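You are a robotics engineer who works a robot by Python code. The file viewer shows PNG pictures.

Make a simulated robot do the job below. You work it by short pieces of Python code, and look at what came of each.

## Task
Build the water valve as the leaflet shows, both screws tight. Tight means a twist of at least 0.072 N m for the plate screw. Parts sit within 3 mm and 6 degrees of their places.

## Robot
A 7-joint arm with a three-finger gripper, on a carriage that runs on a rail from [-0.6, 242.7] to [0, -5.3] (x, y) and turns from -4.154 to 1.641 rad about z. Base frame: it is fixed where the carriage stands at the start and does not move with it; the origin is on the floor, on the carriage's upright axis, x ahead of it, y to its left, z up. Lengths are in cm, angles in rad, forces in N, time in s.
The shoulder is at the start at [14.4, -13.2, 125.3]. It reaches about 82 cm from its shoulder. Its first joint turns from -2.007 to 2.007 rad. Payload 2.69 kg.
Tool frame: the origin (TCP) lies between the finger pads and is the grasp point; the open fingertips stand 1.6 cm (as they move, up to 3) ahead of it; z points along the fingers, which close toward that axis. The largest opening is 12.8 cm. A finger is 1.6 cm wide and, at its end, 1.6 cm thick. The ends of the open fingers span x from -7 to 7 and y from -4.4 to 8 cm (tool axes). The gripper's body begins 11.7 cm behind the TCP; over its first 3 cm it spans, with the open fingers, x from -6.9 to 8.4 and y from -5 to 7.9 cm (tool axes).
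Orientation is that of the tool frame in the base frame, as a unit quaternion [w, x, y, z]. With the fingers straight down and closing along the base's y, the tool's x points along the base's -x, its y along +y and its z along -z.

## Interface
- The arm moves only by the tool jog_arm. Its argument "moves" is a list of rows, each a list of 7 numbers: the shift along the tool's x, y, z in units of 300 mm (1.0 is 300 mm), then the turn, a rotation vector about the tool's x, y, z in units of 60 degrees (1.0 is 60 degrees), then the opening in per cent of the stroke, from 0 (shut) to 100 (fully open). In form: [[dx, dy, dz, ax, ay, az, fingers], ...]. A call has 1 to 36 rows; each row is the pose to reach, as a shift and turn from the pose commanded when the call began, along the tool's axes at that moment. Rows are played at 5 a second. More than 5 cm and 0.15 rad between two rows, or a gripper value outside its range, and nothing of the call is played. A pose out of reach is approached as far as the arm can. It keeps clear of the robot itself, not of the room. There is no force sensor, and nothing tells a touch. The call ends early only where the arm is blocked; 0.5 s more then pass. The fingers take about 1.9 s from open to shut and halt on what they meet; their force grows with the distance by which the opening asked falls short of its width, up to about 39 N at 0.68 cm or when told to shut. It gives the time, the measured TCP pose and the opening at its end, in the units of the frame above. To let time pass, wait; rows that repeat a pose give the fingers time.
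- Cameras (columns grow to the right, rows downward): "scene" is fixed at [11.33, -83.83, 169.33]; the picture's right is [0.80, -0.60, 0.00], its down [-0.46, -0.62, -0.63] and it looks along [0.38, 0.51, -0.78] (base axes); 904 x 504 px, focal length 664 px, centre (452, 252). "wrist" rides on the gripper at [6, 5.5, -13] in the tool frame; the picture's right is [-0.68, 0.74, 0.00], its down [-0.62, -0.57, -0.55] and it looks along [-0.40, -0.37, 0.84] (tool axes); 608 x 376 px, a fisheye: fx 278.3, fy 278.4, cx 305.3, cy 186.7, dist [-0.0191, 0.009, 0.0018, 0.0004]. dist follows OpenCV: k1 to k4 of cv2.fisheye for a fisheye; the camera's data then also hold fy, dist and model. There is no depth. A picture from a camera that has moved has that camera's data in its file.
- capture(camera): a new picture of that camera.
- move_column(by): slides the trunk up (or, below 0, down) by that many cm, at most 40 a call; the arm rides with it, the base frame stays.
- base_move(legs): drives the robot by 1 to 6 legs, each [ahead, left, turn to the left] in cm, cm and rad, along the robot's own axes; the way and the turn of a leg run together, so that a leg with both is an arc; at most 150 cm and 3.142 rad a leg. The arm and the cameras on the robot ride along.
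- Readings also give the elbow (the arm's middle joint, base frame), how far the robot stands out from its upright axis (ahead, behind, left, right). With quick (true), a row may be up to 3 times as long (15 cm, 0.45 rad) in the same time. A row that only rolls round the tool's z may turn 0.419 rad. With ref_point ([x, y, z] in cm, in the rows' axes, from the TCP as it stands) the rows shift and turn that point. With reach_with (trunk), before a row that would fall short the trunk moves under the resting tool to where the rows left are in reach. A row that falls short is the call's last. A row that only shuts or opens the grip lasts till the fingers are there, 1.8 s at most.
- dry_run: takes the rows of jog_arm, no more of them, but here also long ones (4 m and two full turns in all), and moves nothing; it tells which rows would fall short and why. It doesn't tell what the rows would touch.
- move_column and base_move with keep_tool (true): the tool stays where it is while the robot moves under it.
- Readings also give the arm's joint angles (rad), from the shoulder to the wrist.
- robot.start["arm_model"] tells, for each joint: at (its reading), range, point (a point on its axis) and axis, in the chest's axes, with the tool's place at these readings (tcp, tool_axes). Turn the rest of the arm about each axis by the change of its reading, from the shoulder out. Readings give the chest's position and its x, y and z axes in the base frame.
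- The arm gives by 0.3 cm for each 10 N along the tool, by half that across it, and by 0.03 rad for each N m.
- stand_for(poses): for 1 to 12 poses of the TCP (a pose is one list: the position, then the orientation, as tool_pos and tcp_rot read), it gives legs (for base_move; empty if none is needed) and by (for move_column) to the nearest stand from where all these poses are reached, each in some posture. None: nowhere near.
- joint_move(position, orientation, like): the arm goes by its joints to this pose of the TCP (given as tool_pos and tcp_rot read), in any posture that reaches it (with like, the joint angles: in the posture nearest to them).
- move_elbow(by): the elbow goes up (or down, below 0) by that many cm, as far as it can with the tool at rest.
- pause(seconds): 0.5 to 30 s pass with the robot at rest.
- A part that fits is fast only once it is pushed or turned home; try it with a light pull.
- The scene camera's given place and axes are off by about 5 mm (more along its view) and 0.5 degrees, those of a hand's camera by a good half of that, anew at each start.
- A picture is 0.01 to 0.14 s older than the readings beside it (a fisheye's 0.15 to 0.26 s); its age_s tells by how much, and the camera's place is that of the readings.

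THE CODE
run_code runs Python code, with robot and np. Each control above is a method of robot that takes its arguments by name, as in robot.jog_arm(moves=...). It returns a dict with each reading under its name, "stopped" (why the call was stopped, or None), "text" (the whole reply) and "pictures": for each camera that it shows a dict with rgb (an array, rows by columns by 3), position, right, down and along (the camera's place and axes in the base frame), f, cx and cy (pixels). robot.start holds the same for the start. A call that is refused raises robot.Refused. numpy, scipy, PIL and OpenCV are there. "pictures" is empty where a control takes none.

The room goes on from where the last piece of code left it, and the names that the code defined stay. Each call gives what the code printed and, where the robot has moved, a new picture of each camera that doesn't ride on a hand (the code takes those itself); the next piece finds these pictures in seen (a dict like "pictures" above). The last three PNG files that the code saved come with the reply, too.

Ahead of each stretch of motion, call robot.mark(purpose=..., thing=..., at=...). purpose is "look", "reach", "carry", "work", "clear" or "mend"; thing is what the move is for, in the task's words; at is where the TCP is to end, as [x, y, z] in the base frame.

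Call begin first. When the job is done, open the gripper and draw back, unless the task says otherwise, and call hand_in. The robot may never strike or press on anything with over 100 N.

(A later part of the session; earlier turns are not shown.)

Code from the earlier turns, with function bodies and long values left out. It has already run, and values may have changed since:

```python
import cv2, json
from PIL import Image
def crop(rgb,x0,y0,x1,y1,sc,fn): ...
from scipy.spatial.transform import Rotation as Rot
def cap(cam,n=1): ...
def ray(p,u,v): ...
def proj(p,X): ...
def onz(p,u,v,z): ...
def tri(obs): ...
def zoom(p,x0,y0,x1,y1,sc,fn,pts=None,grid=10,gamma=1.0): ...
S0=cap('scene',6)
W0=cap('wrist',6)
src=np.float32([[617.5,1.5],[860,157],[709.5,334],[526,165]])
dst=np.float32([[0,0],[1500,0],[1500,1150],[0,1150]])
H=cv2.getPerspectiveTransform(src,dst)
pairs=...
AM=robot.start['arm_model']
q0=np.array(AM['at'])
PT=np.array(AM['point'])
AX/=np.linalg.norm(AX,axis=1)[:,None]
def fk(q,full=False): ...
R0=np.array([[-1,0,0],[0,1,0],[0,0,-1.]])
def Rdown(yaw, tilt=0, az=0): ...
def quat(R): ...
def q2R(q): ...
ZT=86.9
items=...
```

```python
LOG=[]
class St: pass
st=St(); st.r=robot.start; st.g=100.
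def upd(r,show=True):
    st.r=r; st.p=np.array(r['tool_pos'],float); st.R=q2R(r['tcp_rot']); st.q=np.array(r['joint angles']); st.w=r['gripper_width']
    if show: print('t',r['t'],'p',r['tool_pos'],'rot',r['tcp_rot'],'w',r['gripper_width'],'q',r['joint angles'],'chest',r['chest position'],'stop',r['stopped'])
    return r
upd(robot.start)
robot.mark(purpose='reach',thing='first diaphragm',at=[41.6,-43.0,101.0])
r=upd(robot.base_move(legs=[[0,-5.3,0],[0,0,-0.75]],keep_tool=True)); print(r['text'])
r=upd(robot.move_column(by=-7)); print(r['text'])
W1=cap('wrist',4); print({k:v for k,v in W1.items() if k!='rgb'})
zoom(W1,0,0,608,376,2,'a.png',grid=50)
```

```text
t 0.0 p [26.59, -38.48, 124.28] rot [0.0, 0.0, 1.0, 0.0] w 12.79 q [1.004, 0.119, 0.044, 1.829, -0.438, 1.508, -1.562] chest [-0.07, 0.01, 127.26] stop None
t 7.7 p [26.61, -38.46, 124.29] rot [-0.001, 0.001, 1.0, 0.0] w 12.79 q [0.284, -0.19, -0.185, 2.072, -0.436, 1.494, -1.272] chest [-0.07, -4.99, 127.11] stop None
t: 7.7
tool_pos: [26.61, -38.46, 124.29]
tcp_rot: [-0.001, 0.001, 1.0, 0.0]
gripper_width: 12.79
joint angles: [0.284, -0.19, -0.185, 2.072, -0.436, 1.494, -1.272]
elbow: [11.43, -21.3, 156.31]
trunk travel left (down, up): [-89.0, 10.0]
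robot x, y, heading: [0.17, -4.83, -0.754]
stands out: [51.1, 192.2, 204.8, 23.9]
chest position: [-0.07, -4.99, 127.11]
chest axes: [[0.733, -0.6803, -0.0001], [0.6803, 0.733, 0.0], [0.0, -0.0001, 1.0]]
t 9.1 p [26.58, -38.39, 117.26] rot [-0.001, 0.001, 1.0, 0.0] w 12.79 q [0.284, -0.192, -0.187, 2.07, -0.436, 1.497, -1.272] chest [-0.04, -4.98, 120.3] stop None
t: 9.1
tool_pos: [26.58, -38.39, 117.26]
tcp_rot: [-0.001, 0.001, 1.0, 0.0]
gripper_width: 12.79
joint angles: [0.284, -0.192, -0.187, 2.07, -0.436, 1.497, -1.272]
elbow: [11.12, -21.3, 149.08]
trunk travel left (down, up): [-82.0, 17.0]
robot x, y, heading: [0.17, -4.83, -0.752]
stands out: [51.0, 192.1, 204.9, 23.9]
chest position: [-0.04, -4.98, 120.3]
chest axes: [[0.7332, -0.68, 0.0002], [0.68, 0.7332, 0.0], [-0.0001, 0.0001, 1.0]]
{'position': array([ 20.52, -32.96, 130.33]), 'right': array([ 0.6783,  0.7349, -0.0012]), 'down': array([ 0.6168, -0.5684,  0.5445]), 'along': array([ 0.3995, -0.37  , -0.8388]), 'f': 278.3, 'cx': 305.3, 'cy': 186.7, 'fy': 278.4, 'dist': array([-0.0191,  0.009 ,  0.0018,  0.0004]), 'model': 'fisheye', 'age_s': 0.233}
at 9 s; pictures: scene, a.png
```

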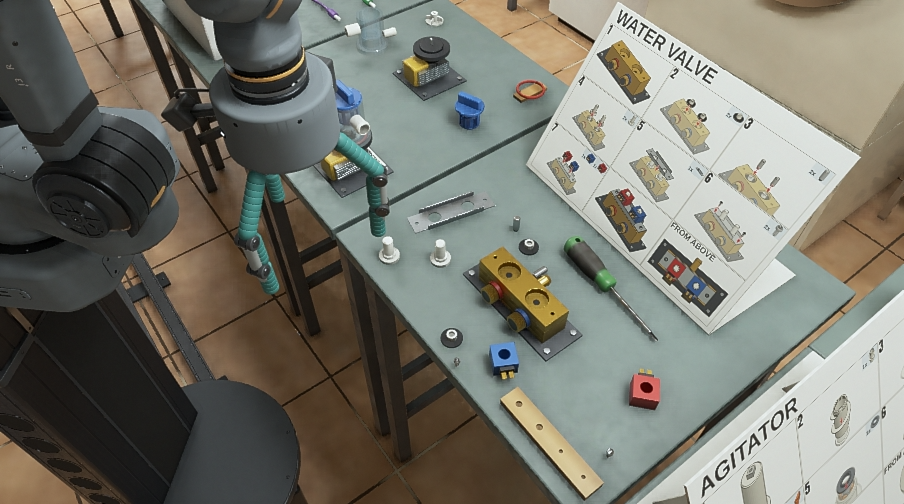

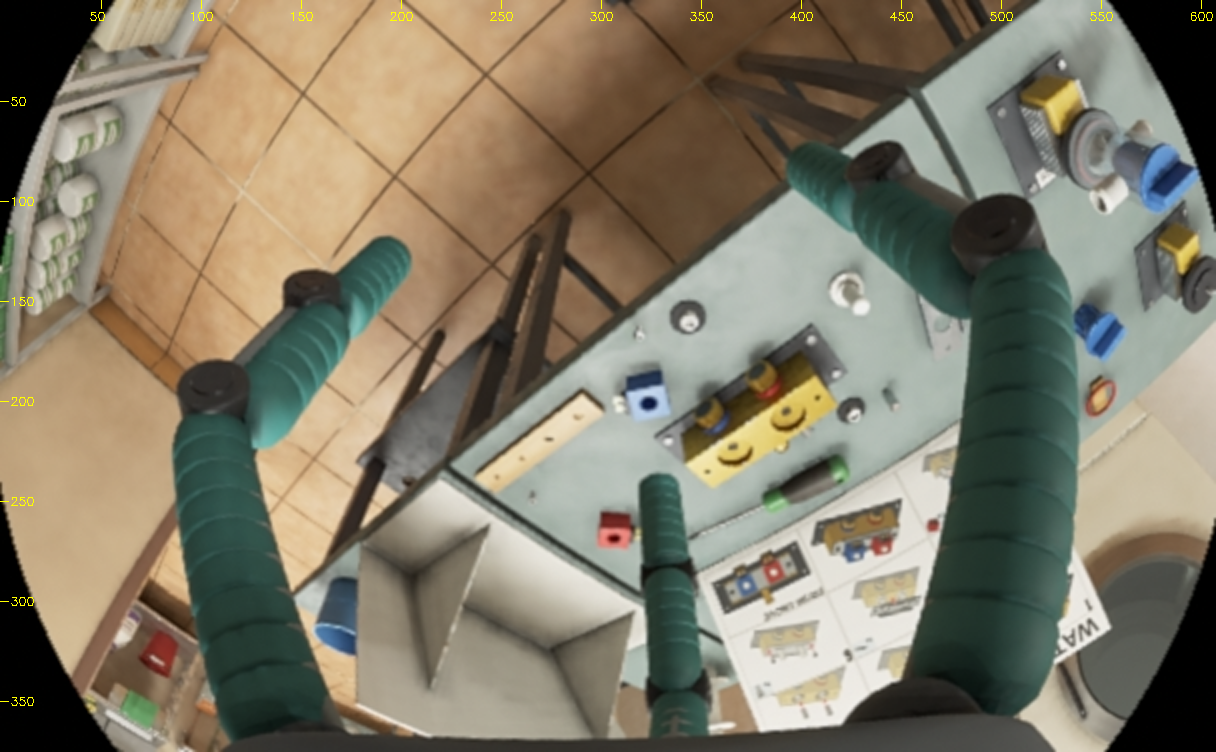

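```python
from scipy.spatial.transform import Slerp
def pct(w): return float(np.clip(w/12.8*100,0,100))
def mkrows(way,vmax=3.2,wmax=0.125,nmin=2,p0=None,R0_=None,g0=None,round_=0.0):
    """way: list of (p,R,g or None). One flowing path through them with eased start and end."""
    p0=st.p if p0 is None else p0; Ra=st.R if R0_ is None else R0_; g=st.g if g0 is None else g0
    P=[np.array(p0,float)]; Rs=[Ra]; G=[g]
    for p,R,gg in way:
        P.append(np.array(p,float)); Rs.append(Rs[-1] if R is None else R); G.append(G[-1] if gg is None else gg)
    d=[0]
    for i in range(1,len(P)):
        rv=Rot.from_matrix(Rs[i-1].T@Rs[i]).as_rotvec()
        d.append(d[-1]+max(np.linalg.norm(P[i]-P[i-1])/vmax,np.linalg.norm(rv)/wmax,abs(G[i]-G[i-1])/10.,1e-3))
    d=np.array(d); L=d[-1]
    ta=2.0
    T=L+ta if L>ta else 2*np.sqrt(L*ta)
    n=max(nmin,int(np.ceil(T))); ts=np.arange(1,n+1)/n*T
    ta2=min(ta,T/2); v=L/(T-ta2)
    s=np.where(ts<ta2,v*ts**2/(2*ta2),np.where(ts>T-ta2,L-v*(T-ts)**2/(2*ta2),v*(ts-ta2/2))); s=np.clip(s,0,L); s[-1]=L
    sl=Slerp(d,Rot.from_matrix(np.array(Rs))); P=np.array(P)
    out=[]
    for si in s:
        out.append((np.array([np.interp(si,d,P[:,k]) for k in range(3)]),sl(si).as_matrix(),float(np.interp(si,d,G))))
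    return out
def torows(poses,p0,Ra):
    rows=[]
    for p,R,g in poses:
        rows.append([float(x) for x in list(Ra.T@(p-p0)/30.)+list(Rot.from_matrix(Ra.T@R).as_rotvec()/(np.pi/3))]+[float(np.clip(g,0,100))])
    return rows
def play(poses,p0=None,Ra=None,show=True,**kw):
    p0=st.p.copy() if p0 is None else p0; Ra=st.R.copy() if Ra is None else Ra
    while poses:
        ch,poses=poses[:36],poses[36:]
        r=robot.jog_arm(moves=torows(ch,p0,Ra),**kw); upd(r,show); st.g=ch[-1][2]
        p0,Ra=ch[-1][0],ch[-1][1]
        if r['stopped']: print('STOPPED',r['text']); break
    return r
def go(way,dry=False,**kw):
    kj={k:kw.pop(k) for k in ['reach_with'] if k in kw}
    poses=mkrows(way,**kw)
    if dry:
        idx=np.unique(np.linspace(0,len(poses)-1,min(36,len(poses))).round().astype(int))
        r=robot.dry_run(moves=torows([poses[i] for i in idx],st.p,st.R)); print(len(poses),'rows;',r['text']); return r
    return play(poses,**kj)
def grip(g,n=1):
    r=robot.jog_arm(moves=[[0,0,0,0,0,0,float(g)]]*n); st.g=g; return upd(r)
PICS={}
def snap(name,n=4,scene=True):
    W=cap('wrist',n); W['tp']=st.p.copy(); W['tR']=st.R.copy(); W['w']=st.w; W['q']=st.q.copy()
    S=cap('scene',n) if scene else None
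    PICS[name]=(W,S); return W,S
W1['tp']=st.p.copy(); W1['tR']=st.R.copy(); PICS['w1']=(W1,cap('scene',4))
Rw=Rdown(-40)
way=[([41.6,-43.0,98.0],Rw,pct(3.6))]
go(way,dry=True)
go(way)
W,S=snap('d1a')
zoom(W,0,0,608,376,2.5,'a.png',grid=50)
zoom(S,360,180,560,400,5,'b.png',grid=20)
```

```text
10 rows; every row is in reach
t 11.5 p [41.81, -43.0, 97.89] rot [-0.003, 0.341, 0.94, 0.002] w 3.56 q [-0.012, 0.005, 0.567, 1.943, -0.19, 0.74, -0.234] chest [-0.02, -4.99, 120.3] stop None
at 11 s; pictures: scene, a.png, b.png
```

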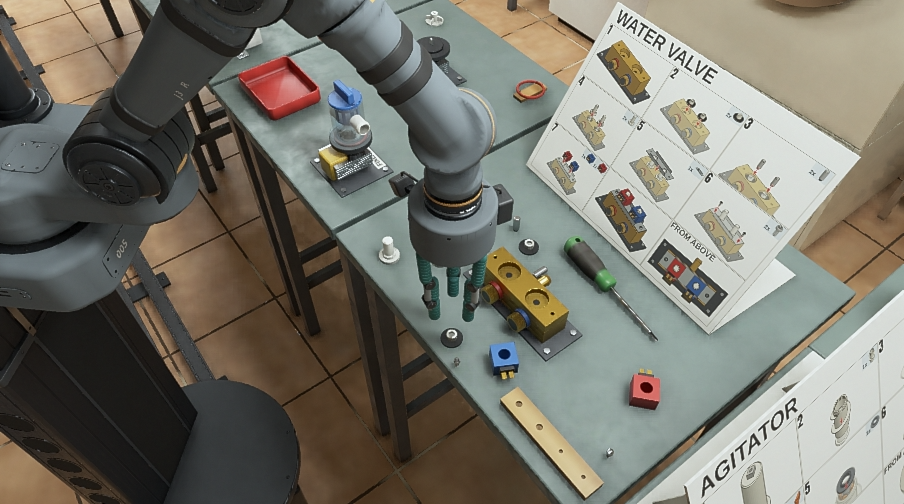

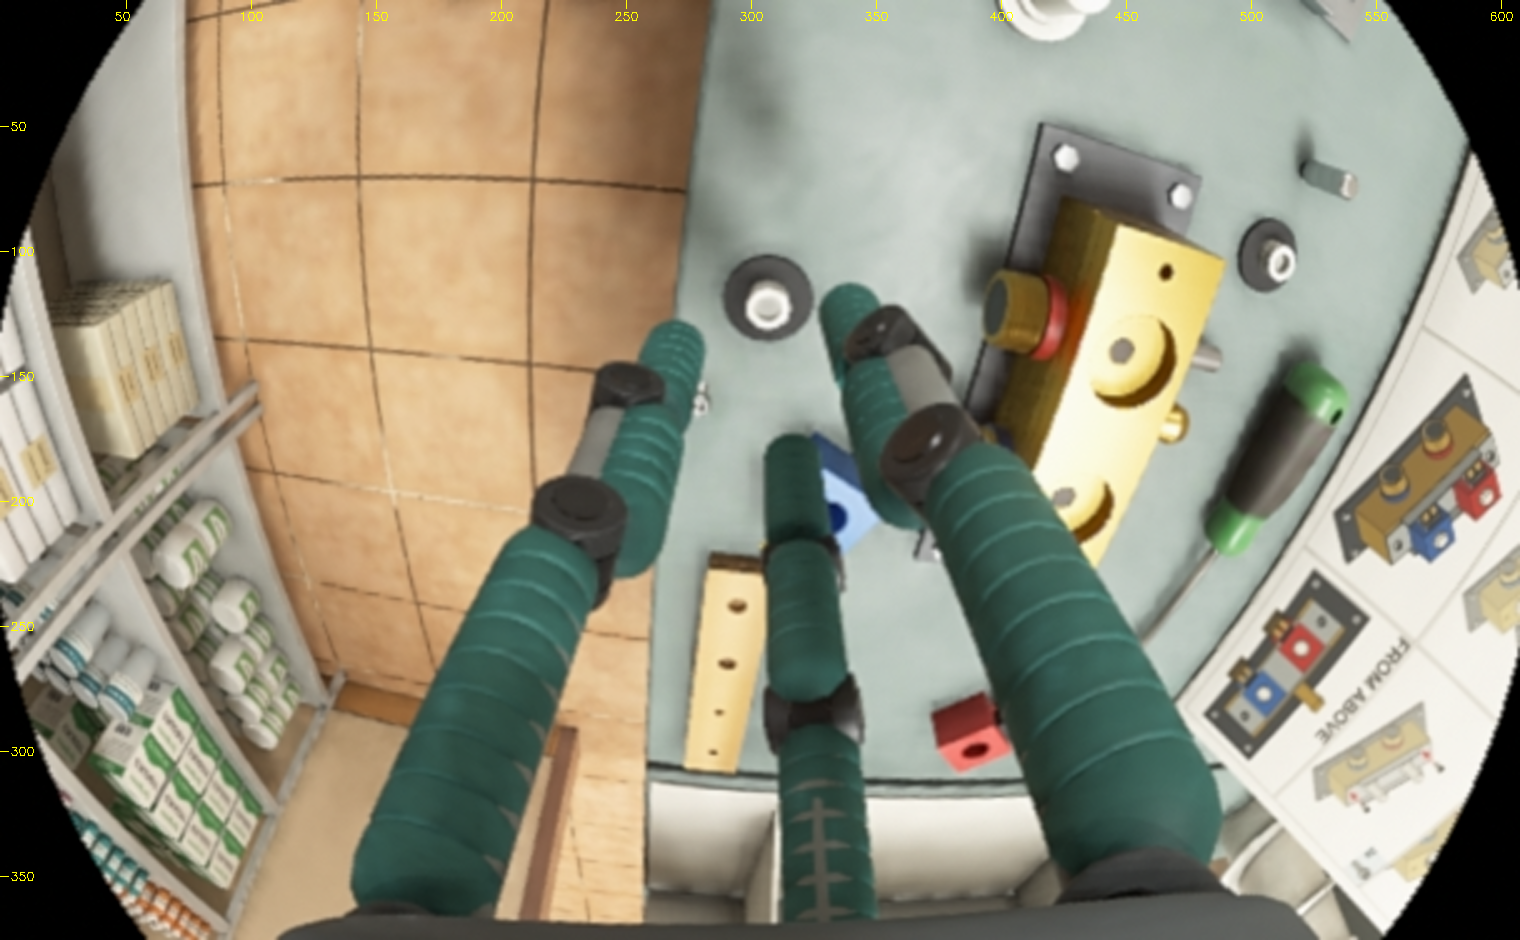

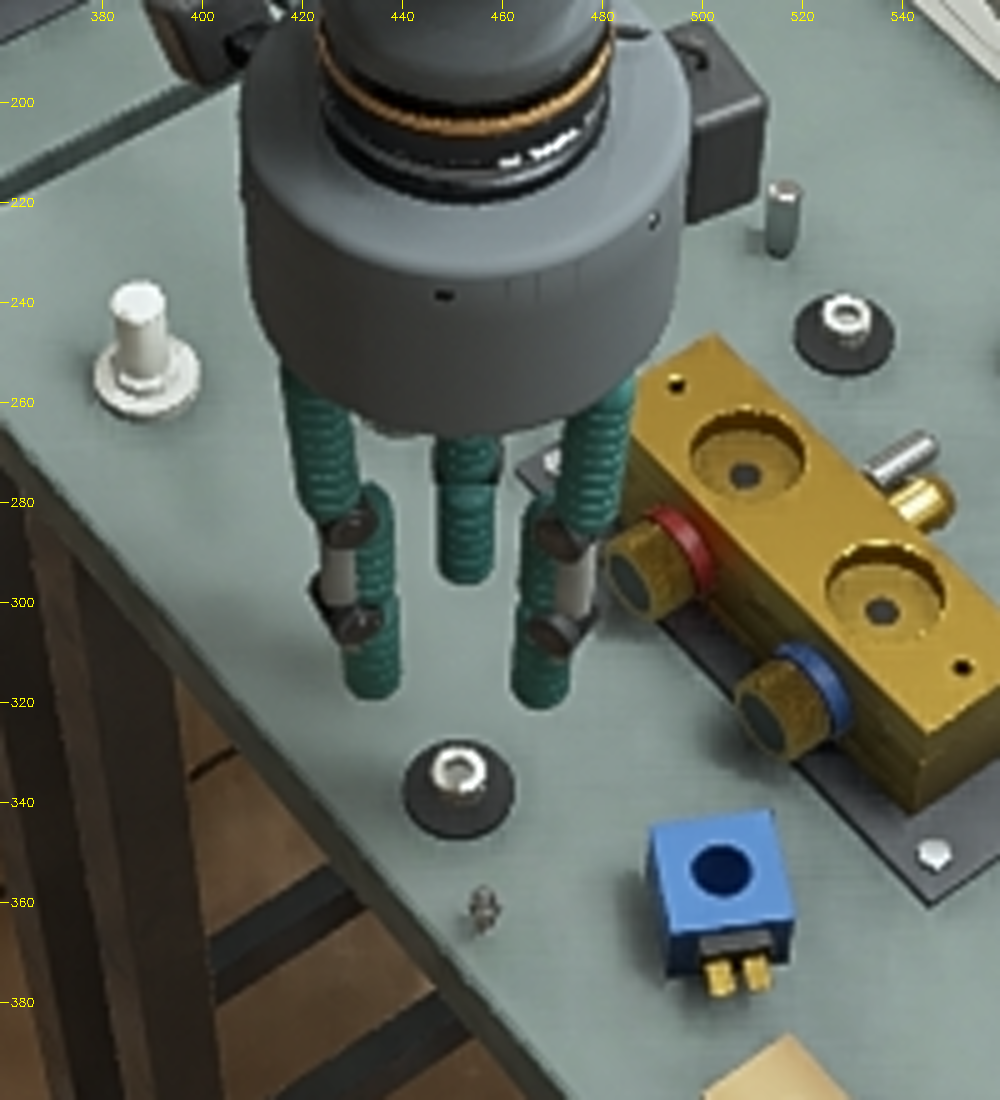

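```python
W,S=PICS['d1a']
zoom(W,245,90,365,200,12,'a.png')
zoom(W,385,35,555,235,7,'b.png')
zoom(S,415,270,490,375,12,'c.png')
```

```text
at 11 s; pictures: a.png, b.png, c.png
```

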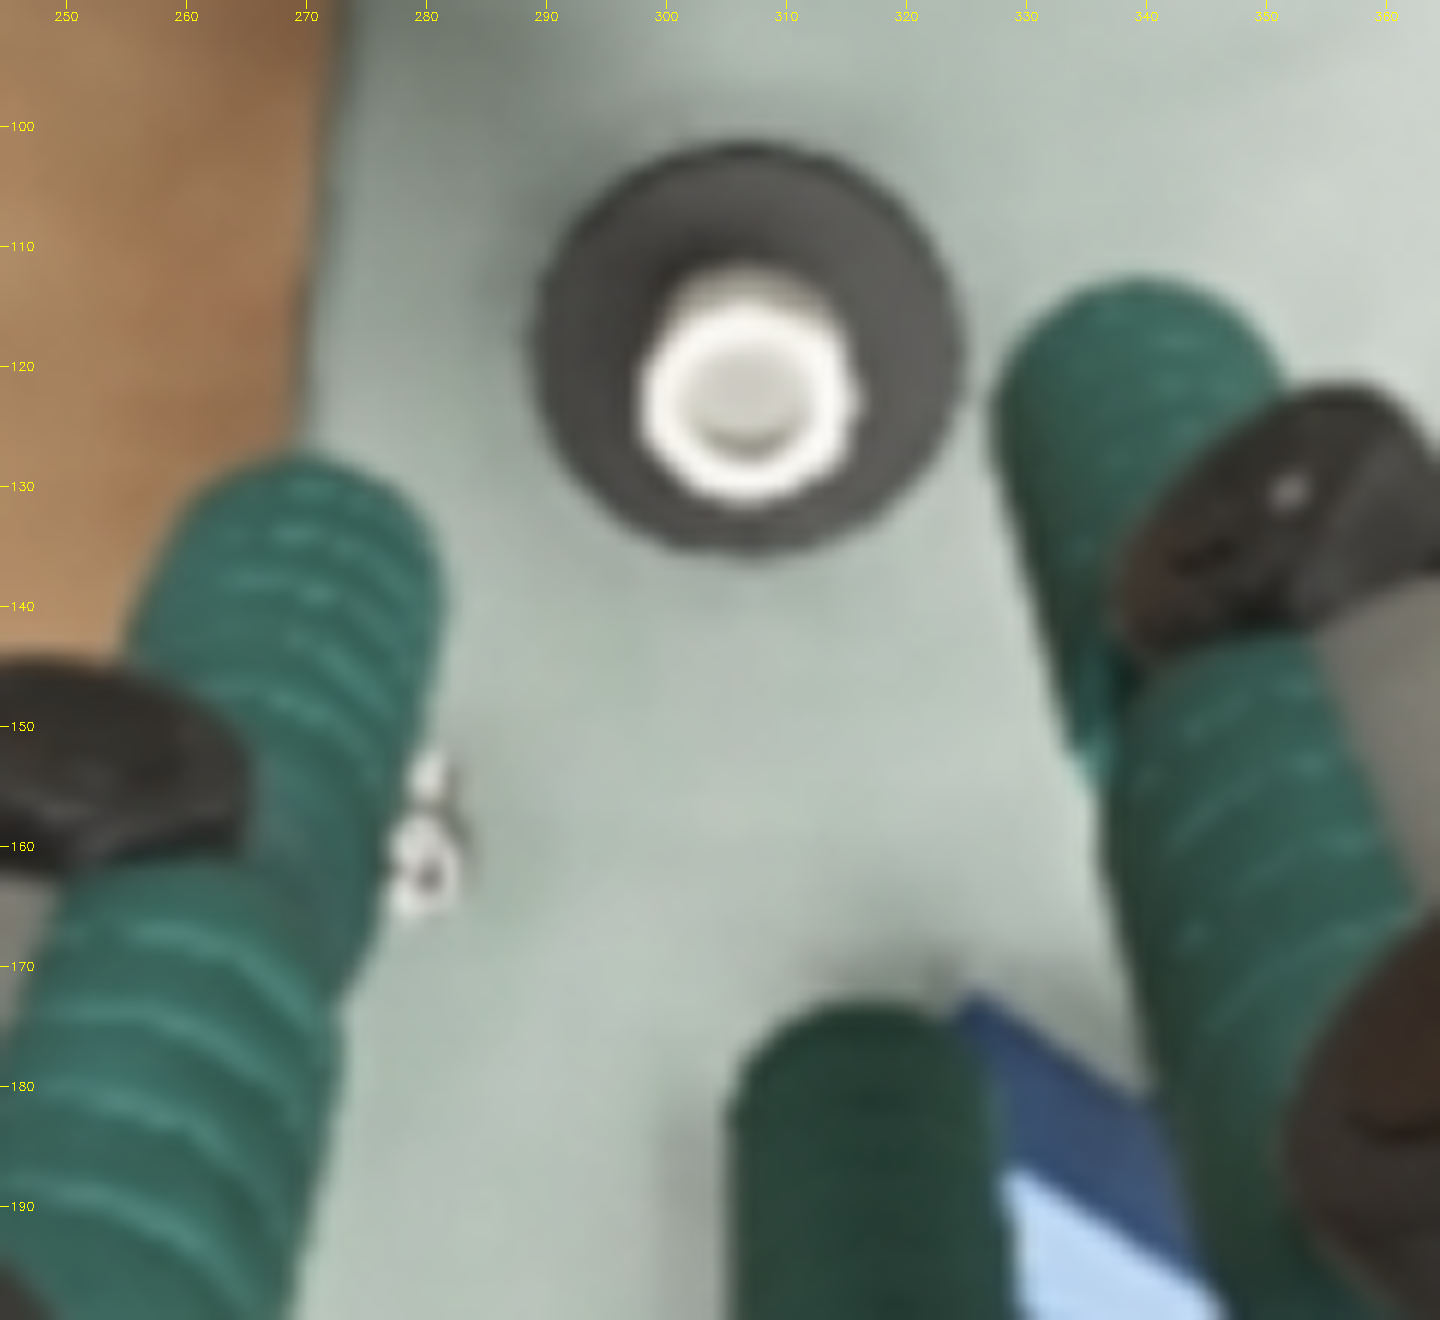

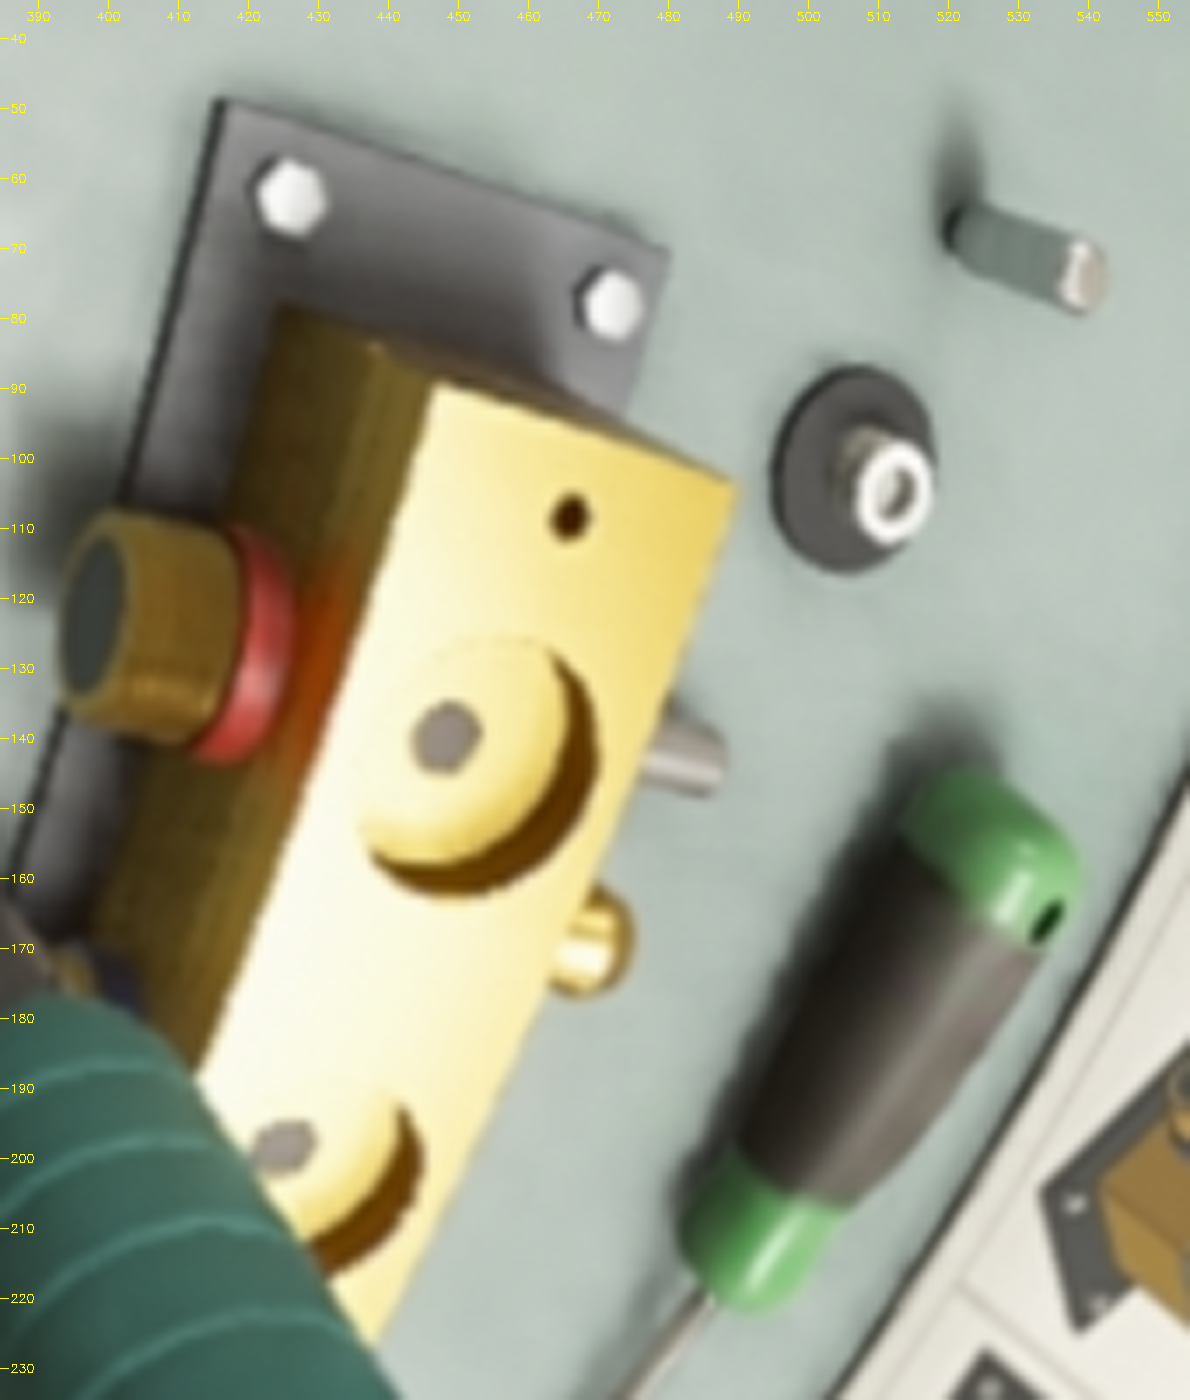

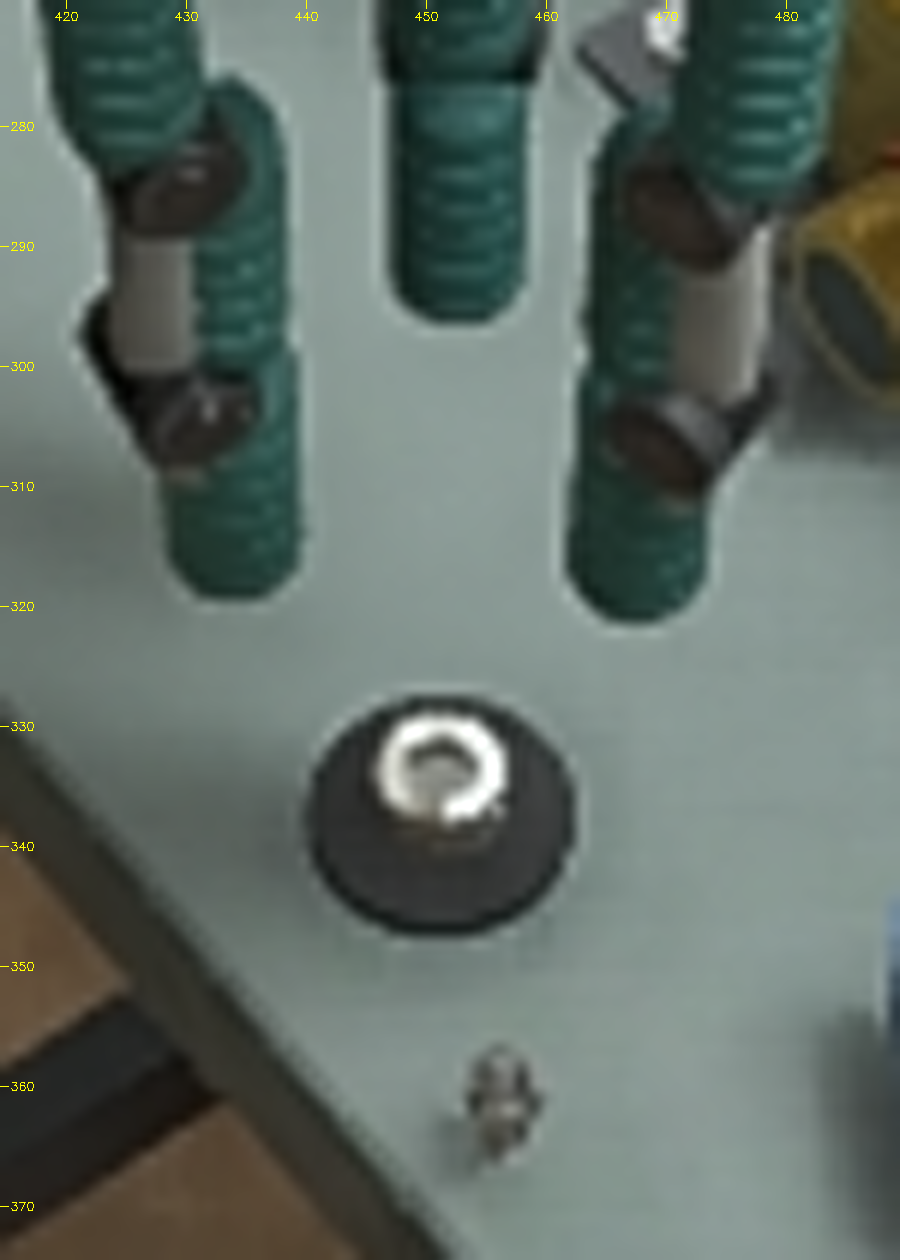

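```python
from scipy.optimize import least_squares
from scipy.ndimage import map_coordinates, gaussian_filter
from scipy.spatial import ConvexHull
def camR(p): return np.array([p['right'],p['down'],p['along']],float).T
def orth(R):
    u,s_,vt=np.linalg.svd(R); return u@vt
def setcam(p,pos,R):
    q=dict(p); q['position']=pos; q['right'],q['down'],q['along']=R[:,0],R[:,1],R[:,2]; return q
W0['tp']=np.array(robot.start['tool_pos']); W0['tR']=R0.copy(); W0['w']=12.79; PICS['w0']=(W0,S0); W1['w']=12.79
for k,(W,S) in PICS.items():
    print(k,(W['tR'].T@(W['position']-W['tp'])).round(3),(W['tR'].T@camR(W)).round(4).T.tolist())
def edges(p,pts,nrm,rng=3.0,pol=None,step=0.1):
    """sub-pixel edge along normals; returns offsets and strengths"""
    if 'sm' not in p or p['sm_id']!=id(p['rgb']):
        p['sm']=gaussian_filter(p['rgb'].astype(float),(0.6,0.6,0)); p['sm_id']=id(p['rgb'])
    s_=np.arange(-rng-0.5,rng+0.5+1e-6,step)
    U=pts[:,None,:]+s_[None,:,None]*nrm[:,None,:]
    V=np.stack([map_coordinates(p['sm'][:,:,c],[U[...,1],U[...,0]],order=1,mode='nearest') for c in range(3)],-1)
    k=int(round(0.5/step)); G=V[:,2*k:]-V[:,:-2*k]; s2=s_[k:-k]
    M=np.linalg.norm(G,axis=-1) if pol is None else np.maximum(G@np.array(pol,float)/np.linalg.norm(pol),0)
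    M=gaussian_filter(M,(0,3)); i=M.argmax(1); off=s2[i]; stn=M[np.arange(len(i)),i]
    stn=np.where((i==0)|(i==len(s2)-1),0,stn)
    return off,stn
def circ(C,r,n=48,R=None,a0=0,a1=360):
    a=np.radians(np.linspace(a0,a1,n,endpoint=(a1-a0<360))); P=np.stack([r*np.cos(a),r*np.sin(a),0*a],1)
    return np.array(C)+(P if R is None else P@R.T)
def fitcirc(p,C,r,pol=None,guess=None,rng=2.0,n=48,R=None,a0=0,a1=360,fixr=False):
    c=proj(p,C); P=proj(p,circ(C,r,n,R,a0,a1)); Pn=proj(p,circ(C,r,n,R,a0+1,a1+1))
    T=Pn-P; N=np.stack([T[:,1],-T[:,0]],1); N/=np.linalg.norm(N,axis=1)[:,None]; N*=np.sign(np.sum(N*(P-c),1))[:,None]
    sh=np.zeros(2) if guess is None else np.array(guess)-c; k=0.
    for it in range(5):
        Q=c+sh+(P-c)*(1+k); off,stn=edges(p,Q,N,rng if it<2 else min(rng,1.2),pol)
        w=np.clip(stn/max(np.median(stn),1e-6),0,1); A=np.c_[N,np.sum(N*(P-c),1)*(0 if fixr else 1)]
        for j in range(4):
            x=np.linalg.lstsq(A*w[:,None],off*w,rcond=None)[0]; e=off-A@x; w=np.clip(stn/max(np.median(stn),1e-6),0,1)/np.sqrt(1+(e/0.25)**2)**2
        sh+=x[:2]; k+=x[2]
    return c+sh,r*(1+k),float(np.median(np.abs(e))),c+sh+(P-c)*(1+k)
DK=[1,1,1]; BR=[-1,-1,-1]
FE={'holeR':([53.13,-38.17,92.0],.22,DK),'holeB':([53.18,-50.72,92.0],.22,DK),'seatR':([53.19,-41.4,91.0],.42,DK),'seatB':([53.14,-47.54,91.0],.42,DK),
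'bolt1':([50.58,-35.84,87.8],.4,BR),'bolt2':([50.57,-53.12,87.8],.4,BR),'bolt3':([55.8,-35.84,87.8],.4,BR),'bolt4':([55.8,-53.12,87.8],.4,BR),
'blue':([44.67,-50.73,89.65],.8,DK),'red':([56.69,-65.95,89.5],.8,DK),'d2hub':([61.48,-36.81,88.1],.7,BR),'d1hub':([41.55,-43.0,88.1],.7,BR),
'd2':([61.55,-36.85,87.1],1.5,DK),'d1':([41.6,-43.0,87.1],1.5,DK),
'w1':([42,-57.25,88.3],.45,DK),'w2':([42,-61.3,88.3],.45,DK),'w3':([42,-65.3,88.3],.27,DK),'w4':([42.08,-69.4,88.3],.27,DK),'tube2':([48.73,-30.41,90.8],.72,BR)}
G={'S':{'holeR':(494.7,256.5),'holeB':(551.8,313),'seatR':(508.4,274.7),'seatB':(535.8,301.8),'bolt1':(471.2,271.8),'bolt2':(546.2,350),'bolt4':(572.8,332),'blue':(503.8,353.6),'red':(646,387),'d2hub':(528.8,242.3),'d1hub':(451.3,333.5),'d2':(528.4,246.4),'d1':(451.2,337.4),'w1':(519,403.7),'w2':(539.5,426.8),'w3':(561,451),'w4':(583.3,476.7),'tube2':(439.8,242.8)},
'w0':{'holeR':(397.6,176.9),'holeB':(348.4,211.2),'seatR':(383.6,183.4),'seatB':(359.8,200.3),'bolt1':(394.4,151.5),'bolt2':(330.3,198.6),'bolt3':(406.5,167.7),'blue':(321.5,180),'red':(306,245.8),'d1':(339,140.7),'d2':(414.5,185),'w1':(289.5,186.7),'w2':(276.5,197.3),'w3':(264,207),'w4':(252.4,216.3),'tube2':(416,135.6)},
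'd1a':{'holeR':(465.9,108.4),'seatR':(448.3,140),'seatB':(425,198.5),'bolt1':(426.2,62.8),'bolt3':(472,77.8),'d2hub':(512.2,104.8),'d2':(506.5,101.5),'d1':(306.7,118.6),'d1hub':(306.7,123),'w1':(294.7,242),'w2':(290.6,265),'w3':(287.3,284.3),'w4':(284.8,300.3),'red':(390.3,299.3)}}
OBS=[]
for pn,g in G.items():
    p=S0 if pn=='S' else PICS[pn][0]; allp=[]
    for k,uv in g.items():
        C,r,pol=FE[k]; c,rr,e,P=fitcirc(p,C,r,pol,uv,rng=1.5); allp.append(P)
        print(pn,k,c.round(2),(c-uv).round(2),round(rr,3),round(e,2)); OBS.append((pn,k,c))
```

```text
w1 [  6.097   5.418 -13.058] [[-0.6768, 0.7363, -0.0002], [-0.6168, -0.5672, -0.5457], [-0.4019, -0.3692, 0.838]]
d1a [  6.065   5.364 -12.919] [[-0.6789, 0.7342, 0.0007], [-0.6136, -0.5668, -0.5496], [-0.4033, -0.3736, 0.8355]]
w0 [  6.09   5.4  -12.85] [[-0.6771, 0.7359, 0.0013], [-0.6158, -0.5658, -0.5484], [-0.4028, -0.3721, 0.8362]]
S holeR [494.87 256.92] [0.17 0.42] 0.23 0.07
S holeB [552.02 313.14] [0.22 0.14] 0.241 0.09
S seatR [508.54 274.74] [0.14 0.04] 0.466 0.1
S seatB [535.96 301.94] [0.16 0.14] 0.476 0.1
S bolt1 [471.24 272.12] [0.04 0.32] 0.433 0.11
S bolt2 [546.48 350.07] [0.28 0.07] 0.429 0.09
S bolt4 [572.91 332.04] [0.11 0.04] 0.394 0.1
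S blue [503.9  353.63] [0.1  0.03] 0.806 0.09
S red [646.07 387.06] [0.07 0.06] 0.817 0.1
S d2hub [528.87 242.4 ] [0.07 0.1 ] 0.765 0.1
S d1hub [451.29 333.6 ] [-0.01  0.1 ] 0.766 0.1
S d2 [528.21 246.79] [-0.19  0.39] 1.667 0.19
S d1 [451.27 337.6 ] [0.07 0.2 ] 1.679 0.19
S w1 [518.52 403.46] [-0.48 -0.24] 0.435 0.09
S w2 [539.01 426.49] [-0.49 -0.31] 0.444 0.1
S w3 [560.48 450.72] [-0.52 -0.28] 0.248 0.1
S w4 [582.82 476.41] [-0.48 -0.29] 0.254 0.09
S tube2 [439.8  242.87] [0.   0.07] 0.773 0.18
w0 holeR [397.65 176.84] [ 0.05 -0.06] 0.279 0.1
w0 holeB [348.53 211.41] [0.13 0.21] 0.305 0.1
w0 seatR [383.5 183.4] [-0.1  0. ] 0.432 0.1
w0 seatB [359.64 200.11] [-0.16 -0.19] 0.415 0.09
w0 bolt1 [394.38 151.65] [-0.02  0.15] 0.435 0.1
w0 bolt2 [330.56 198.71] [0.26 0.11] 0.444 0.09
w0 bolt3 [406.39 167.94] [-0.11  0.24] 0.399 0.09
w0 blue [321.7  179.96] [ 0.2  -0.04] 0.728 0.05
w0 red [306.02 245.96] [0.02 0.16] 0.642 0.1
w0 d1 [338.88 141.02] [-0.12  0.32] 1.653 0.14
w0 d2 [414.2  185.01] [-0.3   0.01] 1.634 0.21
w0 w1 [289.15 186.62] [-0.35 -0.08] 0.33 0.11
w0 w2 [276.54 197.61] [0.04 0.31] 0.4 0.18
w0 w3 [264.11 207.32] [0.11 0.32] 0.334 0.09
w0 w4 [252.54 216.43] [0.14 0.13] 0.319 0.1
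w0 tube2 [416.15 135.86] [0.15 0.26] 0.769 0.1
d1a holeR [465.98 108.52] [0.08 0.12] 0.242 0.1
d1a seatR [448.29 139.95] [-0.01 -0.05] 0.476 0.09
d1a seatB [425.01 198.64] [0.01 0.14] 0.478 0.11
d1a bolt1 [426.24  62.89] [0.04 0.09] 0.428 0.1
d1a bolt3 [472.13  78.2 ] [0.13 0.4 ] 0.427 0.09
d1a d2hub [512.32 104.95] [0.12 0.15] 0.749 0.1
d1a d2 [507.69  99.49] [ 1.19 -2.01] 1.399 1.17
d1a d1 [306.73 118.93] [0.03 0.33] 1.649 0.1
d1a d1hub [306.83 122.96] [ 0.13 -0.04] 0.76 0.11
d1a w1 [294.51 242.16] [-0.19  0.16] 0.388 0.09
d1a w2 [290.49 265.35] [-0.11  0.35] 0.385 0.1
d1a w3 [287.31 284.51] [0.01 0.21] 0.271 0.08
d1a w4 [284.75 300.54] [-0.05  0.24] 0.307 0.0
d1a red [389.72 299.85] [-0.58  0.55] 0.75 0.09
at 11 s; pictures: none, as the robot has not moved
```

```python
OBS=[o for o in OBS if not (o[0]=='d1a' and o[1]=='d2')]
c,rr,e,P=fitcirc(PICS['d1a'][0],FE['d2'][0],1.66,DK,(506.3,101.8),rng=1.5); print(c,rr,e); OBS.append(('d1a','d2',c))
FAZ=np.radians([90,-30,210])
def fingerpts(w,zt,i,fr=0.8,fil=0.2,L=1.8,drho=0.):
    rho=w/2+0.8+drho; c=np.array([rho*np.cos(FAZ[i]),rho*np.sin(FAZ[i]),0]); P=[]
    for a in np.radians([0,18,36,54,72,90]):
        P.append(circ(c+[0,0,zt-fil+fil*np.sin(a)],fr-fil+fil*np.cos(a),36))
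    P.append(circ(c+[0,0,zt-L],fr,36)); return np.vstack(P),c
def hull(uv):
    h=ConvexHull(uv); return h
def hulldist(uv,Q):
    h=ConvexHull(uv); return (Q@h.equations[:,:2].T+h.equations[:,2]).max(1)
def hullsamples(uv,ds=0.7):
    h=ConvexHull(uv); V=uv[h.vertices]; V=np.vstack([V,V[:1]]); d=np.r_[0,np.cumsum(np.linalg.norm(np.diff(V,axis=0),axis=1))]
    s_=np.arange(0,d[-1],ds); Q=np.stack([np.interp(s_,d,V[:,k]) for k in range(2)],1)
    T=np.roll(Q,-1,0)-np.roll(Q,1,0); N=np.stack([T[:,1],-T[:,0]],1); N/=np.linalg.norm(N,axis=1)[:,None]
    N*=np.sign(np.sum(N*(Q-Q.mean(0)),1))[:,None]; return Q,N
def isgreen(p,Q):
    V=np.stack([map_coordinates(p['rgb'][:,:,c].astype(float),[Q[:,1],Q[:,0]],order=1,mode='nearest') for c in range(3)],-1)
    return (V[:,1]>1.28*V[:,0])&(V[:,1]>V[:,2])&(V[:,1]>30),V
def fingeredges(p,tp,tR,w,zt,i,rng=3.0,**kw):
    P,c=fingerpts(w,zt,i,**kw); uv=proj(p,tp+P@tR.T); Q,N=hullsamples(uv)
    a=proj(p,tp+tR@(c+[0,0,zt])); b=proj(p,tp+tR@(c+[0,0,zt-1.8])); ax=(a-b)/np.linalg.norm(a-b)
    k=N@ax>-0.15; Q,N=Q[k],N[k]; off,stn=edges(p,Q,N,rng); E=Q+off[:,None]*N
    gi,Vi=isgreen(p,E-2.0*N); go_,Vo=isgreen(p,E+2.0*N)
    return E[(stn>10)&gi&~go_&(Vo.sum(1)>Vi.sum(1)+40)]
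MT=np.mean([W['tR'].T@(W['position']-W['tp']) for W,S in PICS.values()],0); MR=orth(np.mean([W['tR'].T@camR(W) for W,S in PICS.values()],0))
def rv(v): return Rot.from_rotvec(v).as_matrix()
CAL={'s':np.zeros(6),'m':np.zeros(6),'pose':{},'pts':{k:np.array(v[0],float) for k,v in FE.items()},'zt':{'w0':1.6,'w1':1.6,'d1a':2.9},'fing':np.array([0.8,0.2,0.,0.8])}
def scam(S,x=None):
    x=CAL['s'] if x is None else x; return setcam(S,np.array(S0['position'])+x[:3],rv(x[3:])@orth(camR(S0)))
def rawpose(W):
    R1=orth(camR(W))@MR.T; p1=W['position']-R1@MT
    return (p1+W['tp'])/2,orth(R1+W['tR'])
def tpose(name,x=None):
    p,R=rawpose(PICS[name][0]); x=CAL['pose'].get(name,np.zeros(6)) if x is None else x
    return p+x[:3],rv(x[3:])@R
def wcam_at(W,p,R,m=None):
    m=CAL['m'] if m is None else m; return setcam(W,p+R@(MT+m[:3]),R@rv(m[3:])@MR)
def wcam(name): return wcam_at(PICS[name][0],*tpose(name))
FOBS={}
def findfingers(name,rng=3.,scene=True):
    W,S=PICS[name]; p,R=tpose(name); f=CAL['fing']
    for cam,c in [('w',wcam(name))]+([('s',scam(S))] if scene and S is not None else []):
        for i in range(3):
            E=fingeredges(c,p,R,W['w'],CAL['zt'][name],i,rng,fil=f[1])
            if len(E)>5: FOBS[(name,cam,i)]=E
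            else: FOBS.pop((name,cam,i),None)
SAMEZ=[('holeR','holeB'),('seatR','seatB'),('bolt1','bolt2'),('bolt1','bolt3'),('bolt1','bolt4'),('d1','d2'),('d1hub','d2hub'),('w1','w2'),('w1','w3'),('w1','w4'),('blue','red')]
def bundle(verbose=True):
    names=sorted({o[0] for o in OBS if o[0]!='S'}|{k[0] for k in FOBS}); pk=list(CAL['pts']); zn=sorted({k[0] for k in FOBS})
    x0=np.r_[CAL['s'],CAL['m'],CAL['fing'],np.concatenate([CAL['pose'].get(n,np.zeros(6)) for n in names]),np.concatenate([CAL['pts'][k] for k in pk]),[CAL['zt'][n] for n in zn]]
    def unp(x):
        i=16; po={n:x[i+6*j:i+6*j+6] for j,n in enumerate(names)}; i+=6*len(names)
        pt={k:x[i+3*j:i+3*j+3] for j,k in enumerate(pk)}; i+=3*len(pk)
        return x[:6],x[6:12],x[12:16],po,pt,dict(zip(zn,x[i:]))
    raw={n:rawpose(PICS[n][0]) for n in names}; memo={}
    def res(x,split=False):
        s_,m,f,po,pt,zt=unp(x); sc=scam(S0,s_); T={n:(raw[n][0]+po[n][:3],rv(po[n][3:])@raw[n][1]) for n in names}
        wc={n:wcam_at(PICS[n][0],*T[n],m) for n in names}; wc['S']=sc
        r1=np.concatenate([(proj(wc[n],pt[k])-c)/0.2 for n,k,c in OBS]); r2=[]
        for (n,cam,i),E in FOBS.items():
            key=(n,cam,i,(s_ if cam=='s' else m).tobytes(),f.tobytes(),po[n].tobytes() if cam=='s' else 0,zt[n])
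            if key not in memo:
                P,c=fingerpts(PICS[n][0]['w'],zt[n],i,fr=f[0] if cam=='w' else f[3],fil=f[1],drho=f[2]); 
                memo[key]=hulldist(proj(wc[n] if cam=='w' else sc,T[n][0]+P@T[n][1].T),E)/0.2*np.sqrt(5/len(E))
            r2.append(memo[key])
        r3=[s_[:3]/.5,s_[3:]/.009,m[:3]/.3,m[3:]/.005,[(f[2])/.05,(f[1]-.2)/.5]]+[np.r_[po[n][:3]/.04,po[n][3:]/.0016] for n in names]
        r3+=[[(pt[a][2]-pt[b][2])/.01 for a,b in SAMEZ]]+[(pt[k]-np.array(FE[k][0]))/3 for k in pk]
        r3+=[[(zt[n]-1.6)/.04 for n in zn if PICS[n][0]['w']>12.7]]
        r3+=[(pt['d1'][:2]-pt['d1hub'][:2])/.01,(pt['d2'][:2]-pt['d2hub'][:2])/.01,(pt['holeR']+pt['holeB']-pt['seatR']-pt['seatB'])[:2]/.01,(pt['holeR']+pt['holeB']-(pt['bolt1']+pt['bolt2']+pt['bolt3']+pt['bolt4'])/2)[:2]/.03]
        if split: return r1,r2,r3
        return np.concatenate([r1]+r2+[np.ravel(a) for a in r3])
    o=least_squares(res,x0,loss='soft_l1',f_scale=1.5,x_scale='jac',max_nfev=25)
    CAL['s'],CAL['m'],CAL['fing'],po,pt,zt=unp(o.x); CAL['pose'].update(po); CAL['pts'].update(pt); CAL['zt'].update(zt)
    if verbose:
        r1,r2,r3=res(o.x,True); sd=np.sqrt(np.diag(np.linalg.pinv(o.jac.T@o.jac))); _,sm,_,_,spt,szt=unp(sd)
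        print('pt rms px',(r1.std()*.2).round(3),'finger rms',[round(float(np.sqrt((a**2).sum()/5)*.2),2) for a in r2])
        print('scene',CAL['s'].round(4),'mount',CAL['m'].round(4),'+-',sm.round(4),'fing',CAL['fing'].round(3)); print('zt',{k:(PICS[k][0]['w'],round(v,3),round(szt[k],3)) for k,v in zt.items()})
        for n in names: print(n,po[n].round(4))
        for k in pk: print(k,pt[k].round(3),spt[k].round(2))
import time; t0=time.time()
bundle(False)
for n in ['w0','w1','d1a']: findfingers(n,5)
bundle(False)
for n in ['w0','w1','d1a']: findfingers(n,2)
bundle(); print(time.time()-t0,{k:len(v) for k,v in FOBS.items()})
def fsil(name,cam):
    p,R=tpose(name); c=wcam(name) if cam=='w' else scam(PICS[name][1])
    return np.vstack([hullsamples(proj(c,p+fingerpts(PICS[name][0]['w'],CAL['zt'][name],i,fil=CAL['fing'][1],drho=CAL['fing'][2])[0]@R.T))[0] for i in range(3)])
zoom(PICS['d1a'][0],245,90,365,200,10,'a.png',pts=fsil('d1a','w'))
zoom(PICS['d1a'][1],415,270,490,375,10,'b.png',pts=fsil('d1a','s'))
zoom(PICS['w1'][1],235,195,400,305,8,'c.png',pts=fsil('w1','s'))
```

```text
[506.32513995 101.7124095 ] 1.6684950959005689 0.18569149345028246
pt rms px 0.117 finger rms [0.25, 0.26, 0.19, 0.29, 0.21, 0.42, 0.19, 0.25, 0.17, 0.35]
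scene [ 1.420e-02 -5.830e-01 -3.936e-01  4.200e-03 -2.400e-03  1.000e-04] mount [-0.0754 -0.2955 -0.0242 -0.0014 -0.0058 -0.0046] +- [0.0339 0.0404 0.1913 0.0019 0.0019 0.0009] fing [-0.783 -0.321  0.115 -0.76 ]
zt {'w0': (12.79, np.float64(1.589), np.float64(0.031)), 'w1': (12.79, np.float64(1.616), np.float64(0.032))}
d1a [-0.0424  0.0043 -0.0113 -0.0001  0.0024  0.009 ]
w0 [ 0.0095  0.012   0.0135 -0.0002 -0.0038 -0.0061]
w1 [ 0.0265 -0.0124 -0.0035 -0.0002 -0.0004  0.    ]
holeR [ 53.498 -38.48   92.102] [0.08 0.07 0.21]
holeB [ 53.522 -51.044  92.102] [0.08 0.08 0.21]
seatR [ 53.507 -41.71   91.117] [0.07 0.07 0.21]
seatB [ 53.514 -47.813  91.117] [0.08 0.07 0.21]
bolt1 [ 50.977 -36.148  87.906] [0.07 0.07 0.21]
bolt2 [ 50.979 -53.39   87.905] [0.09 0.07 0.21]
bolt3 [ 56.052 -36.159  87.906] [0.09 0.08 0.21]
bolt4 [ 56.032 -53.421  87.905] [0.1  0.09 0.21]
blue [ 45.054 -51.002  89.676] [0.07 0.06 0.21]
red [ 56.888 -66.175  89.676] [0.13 0.1  0.21]
d2hub [ 61.723 -37.165  88.359] [0.1  0.1  0.21]
d1hub [ 41.703 -43.426  88.358] [0.05 0.04 0.21]
d2 [ 61.722 -37.165  87.283] [0.1  0.1  0.21]
d1 [ 41.703 -43.427  87.283] [0.05 0.04 0.21]
w1 [ 42.347 -57.459  88.377] [0.08 0.06 0.21]
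w2 [ 42.358 -61.521  88.379] [0.09 0.07 0.21]
w3 [ 42.363 -65.572  88.378] [0.11 0.08 0.21]
w4 [ 42.354 -69.621  88.375] [0.12 0.09 0.21]
tube2 [ 49.016 -30.692  91.148] [0.1  0.08 0.23]
16.07080578804016 {('w0', 'w', 0): 32, ('w0', 'w', 1): 51, ('w0', 'w', 2): 64, ('w0', 's', 0): 28, ('w0', 's', 1): 22, ('w0', 's', 2): 27, ('w1', 'w', 0): 14, ('w1', 'w', 1): 56, ('w1', 'w', 2): 66, ('w1', 's', 2): 14}
at 11 s; pictures: a.png, b.png, c.png
```

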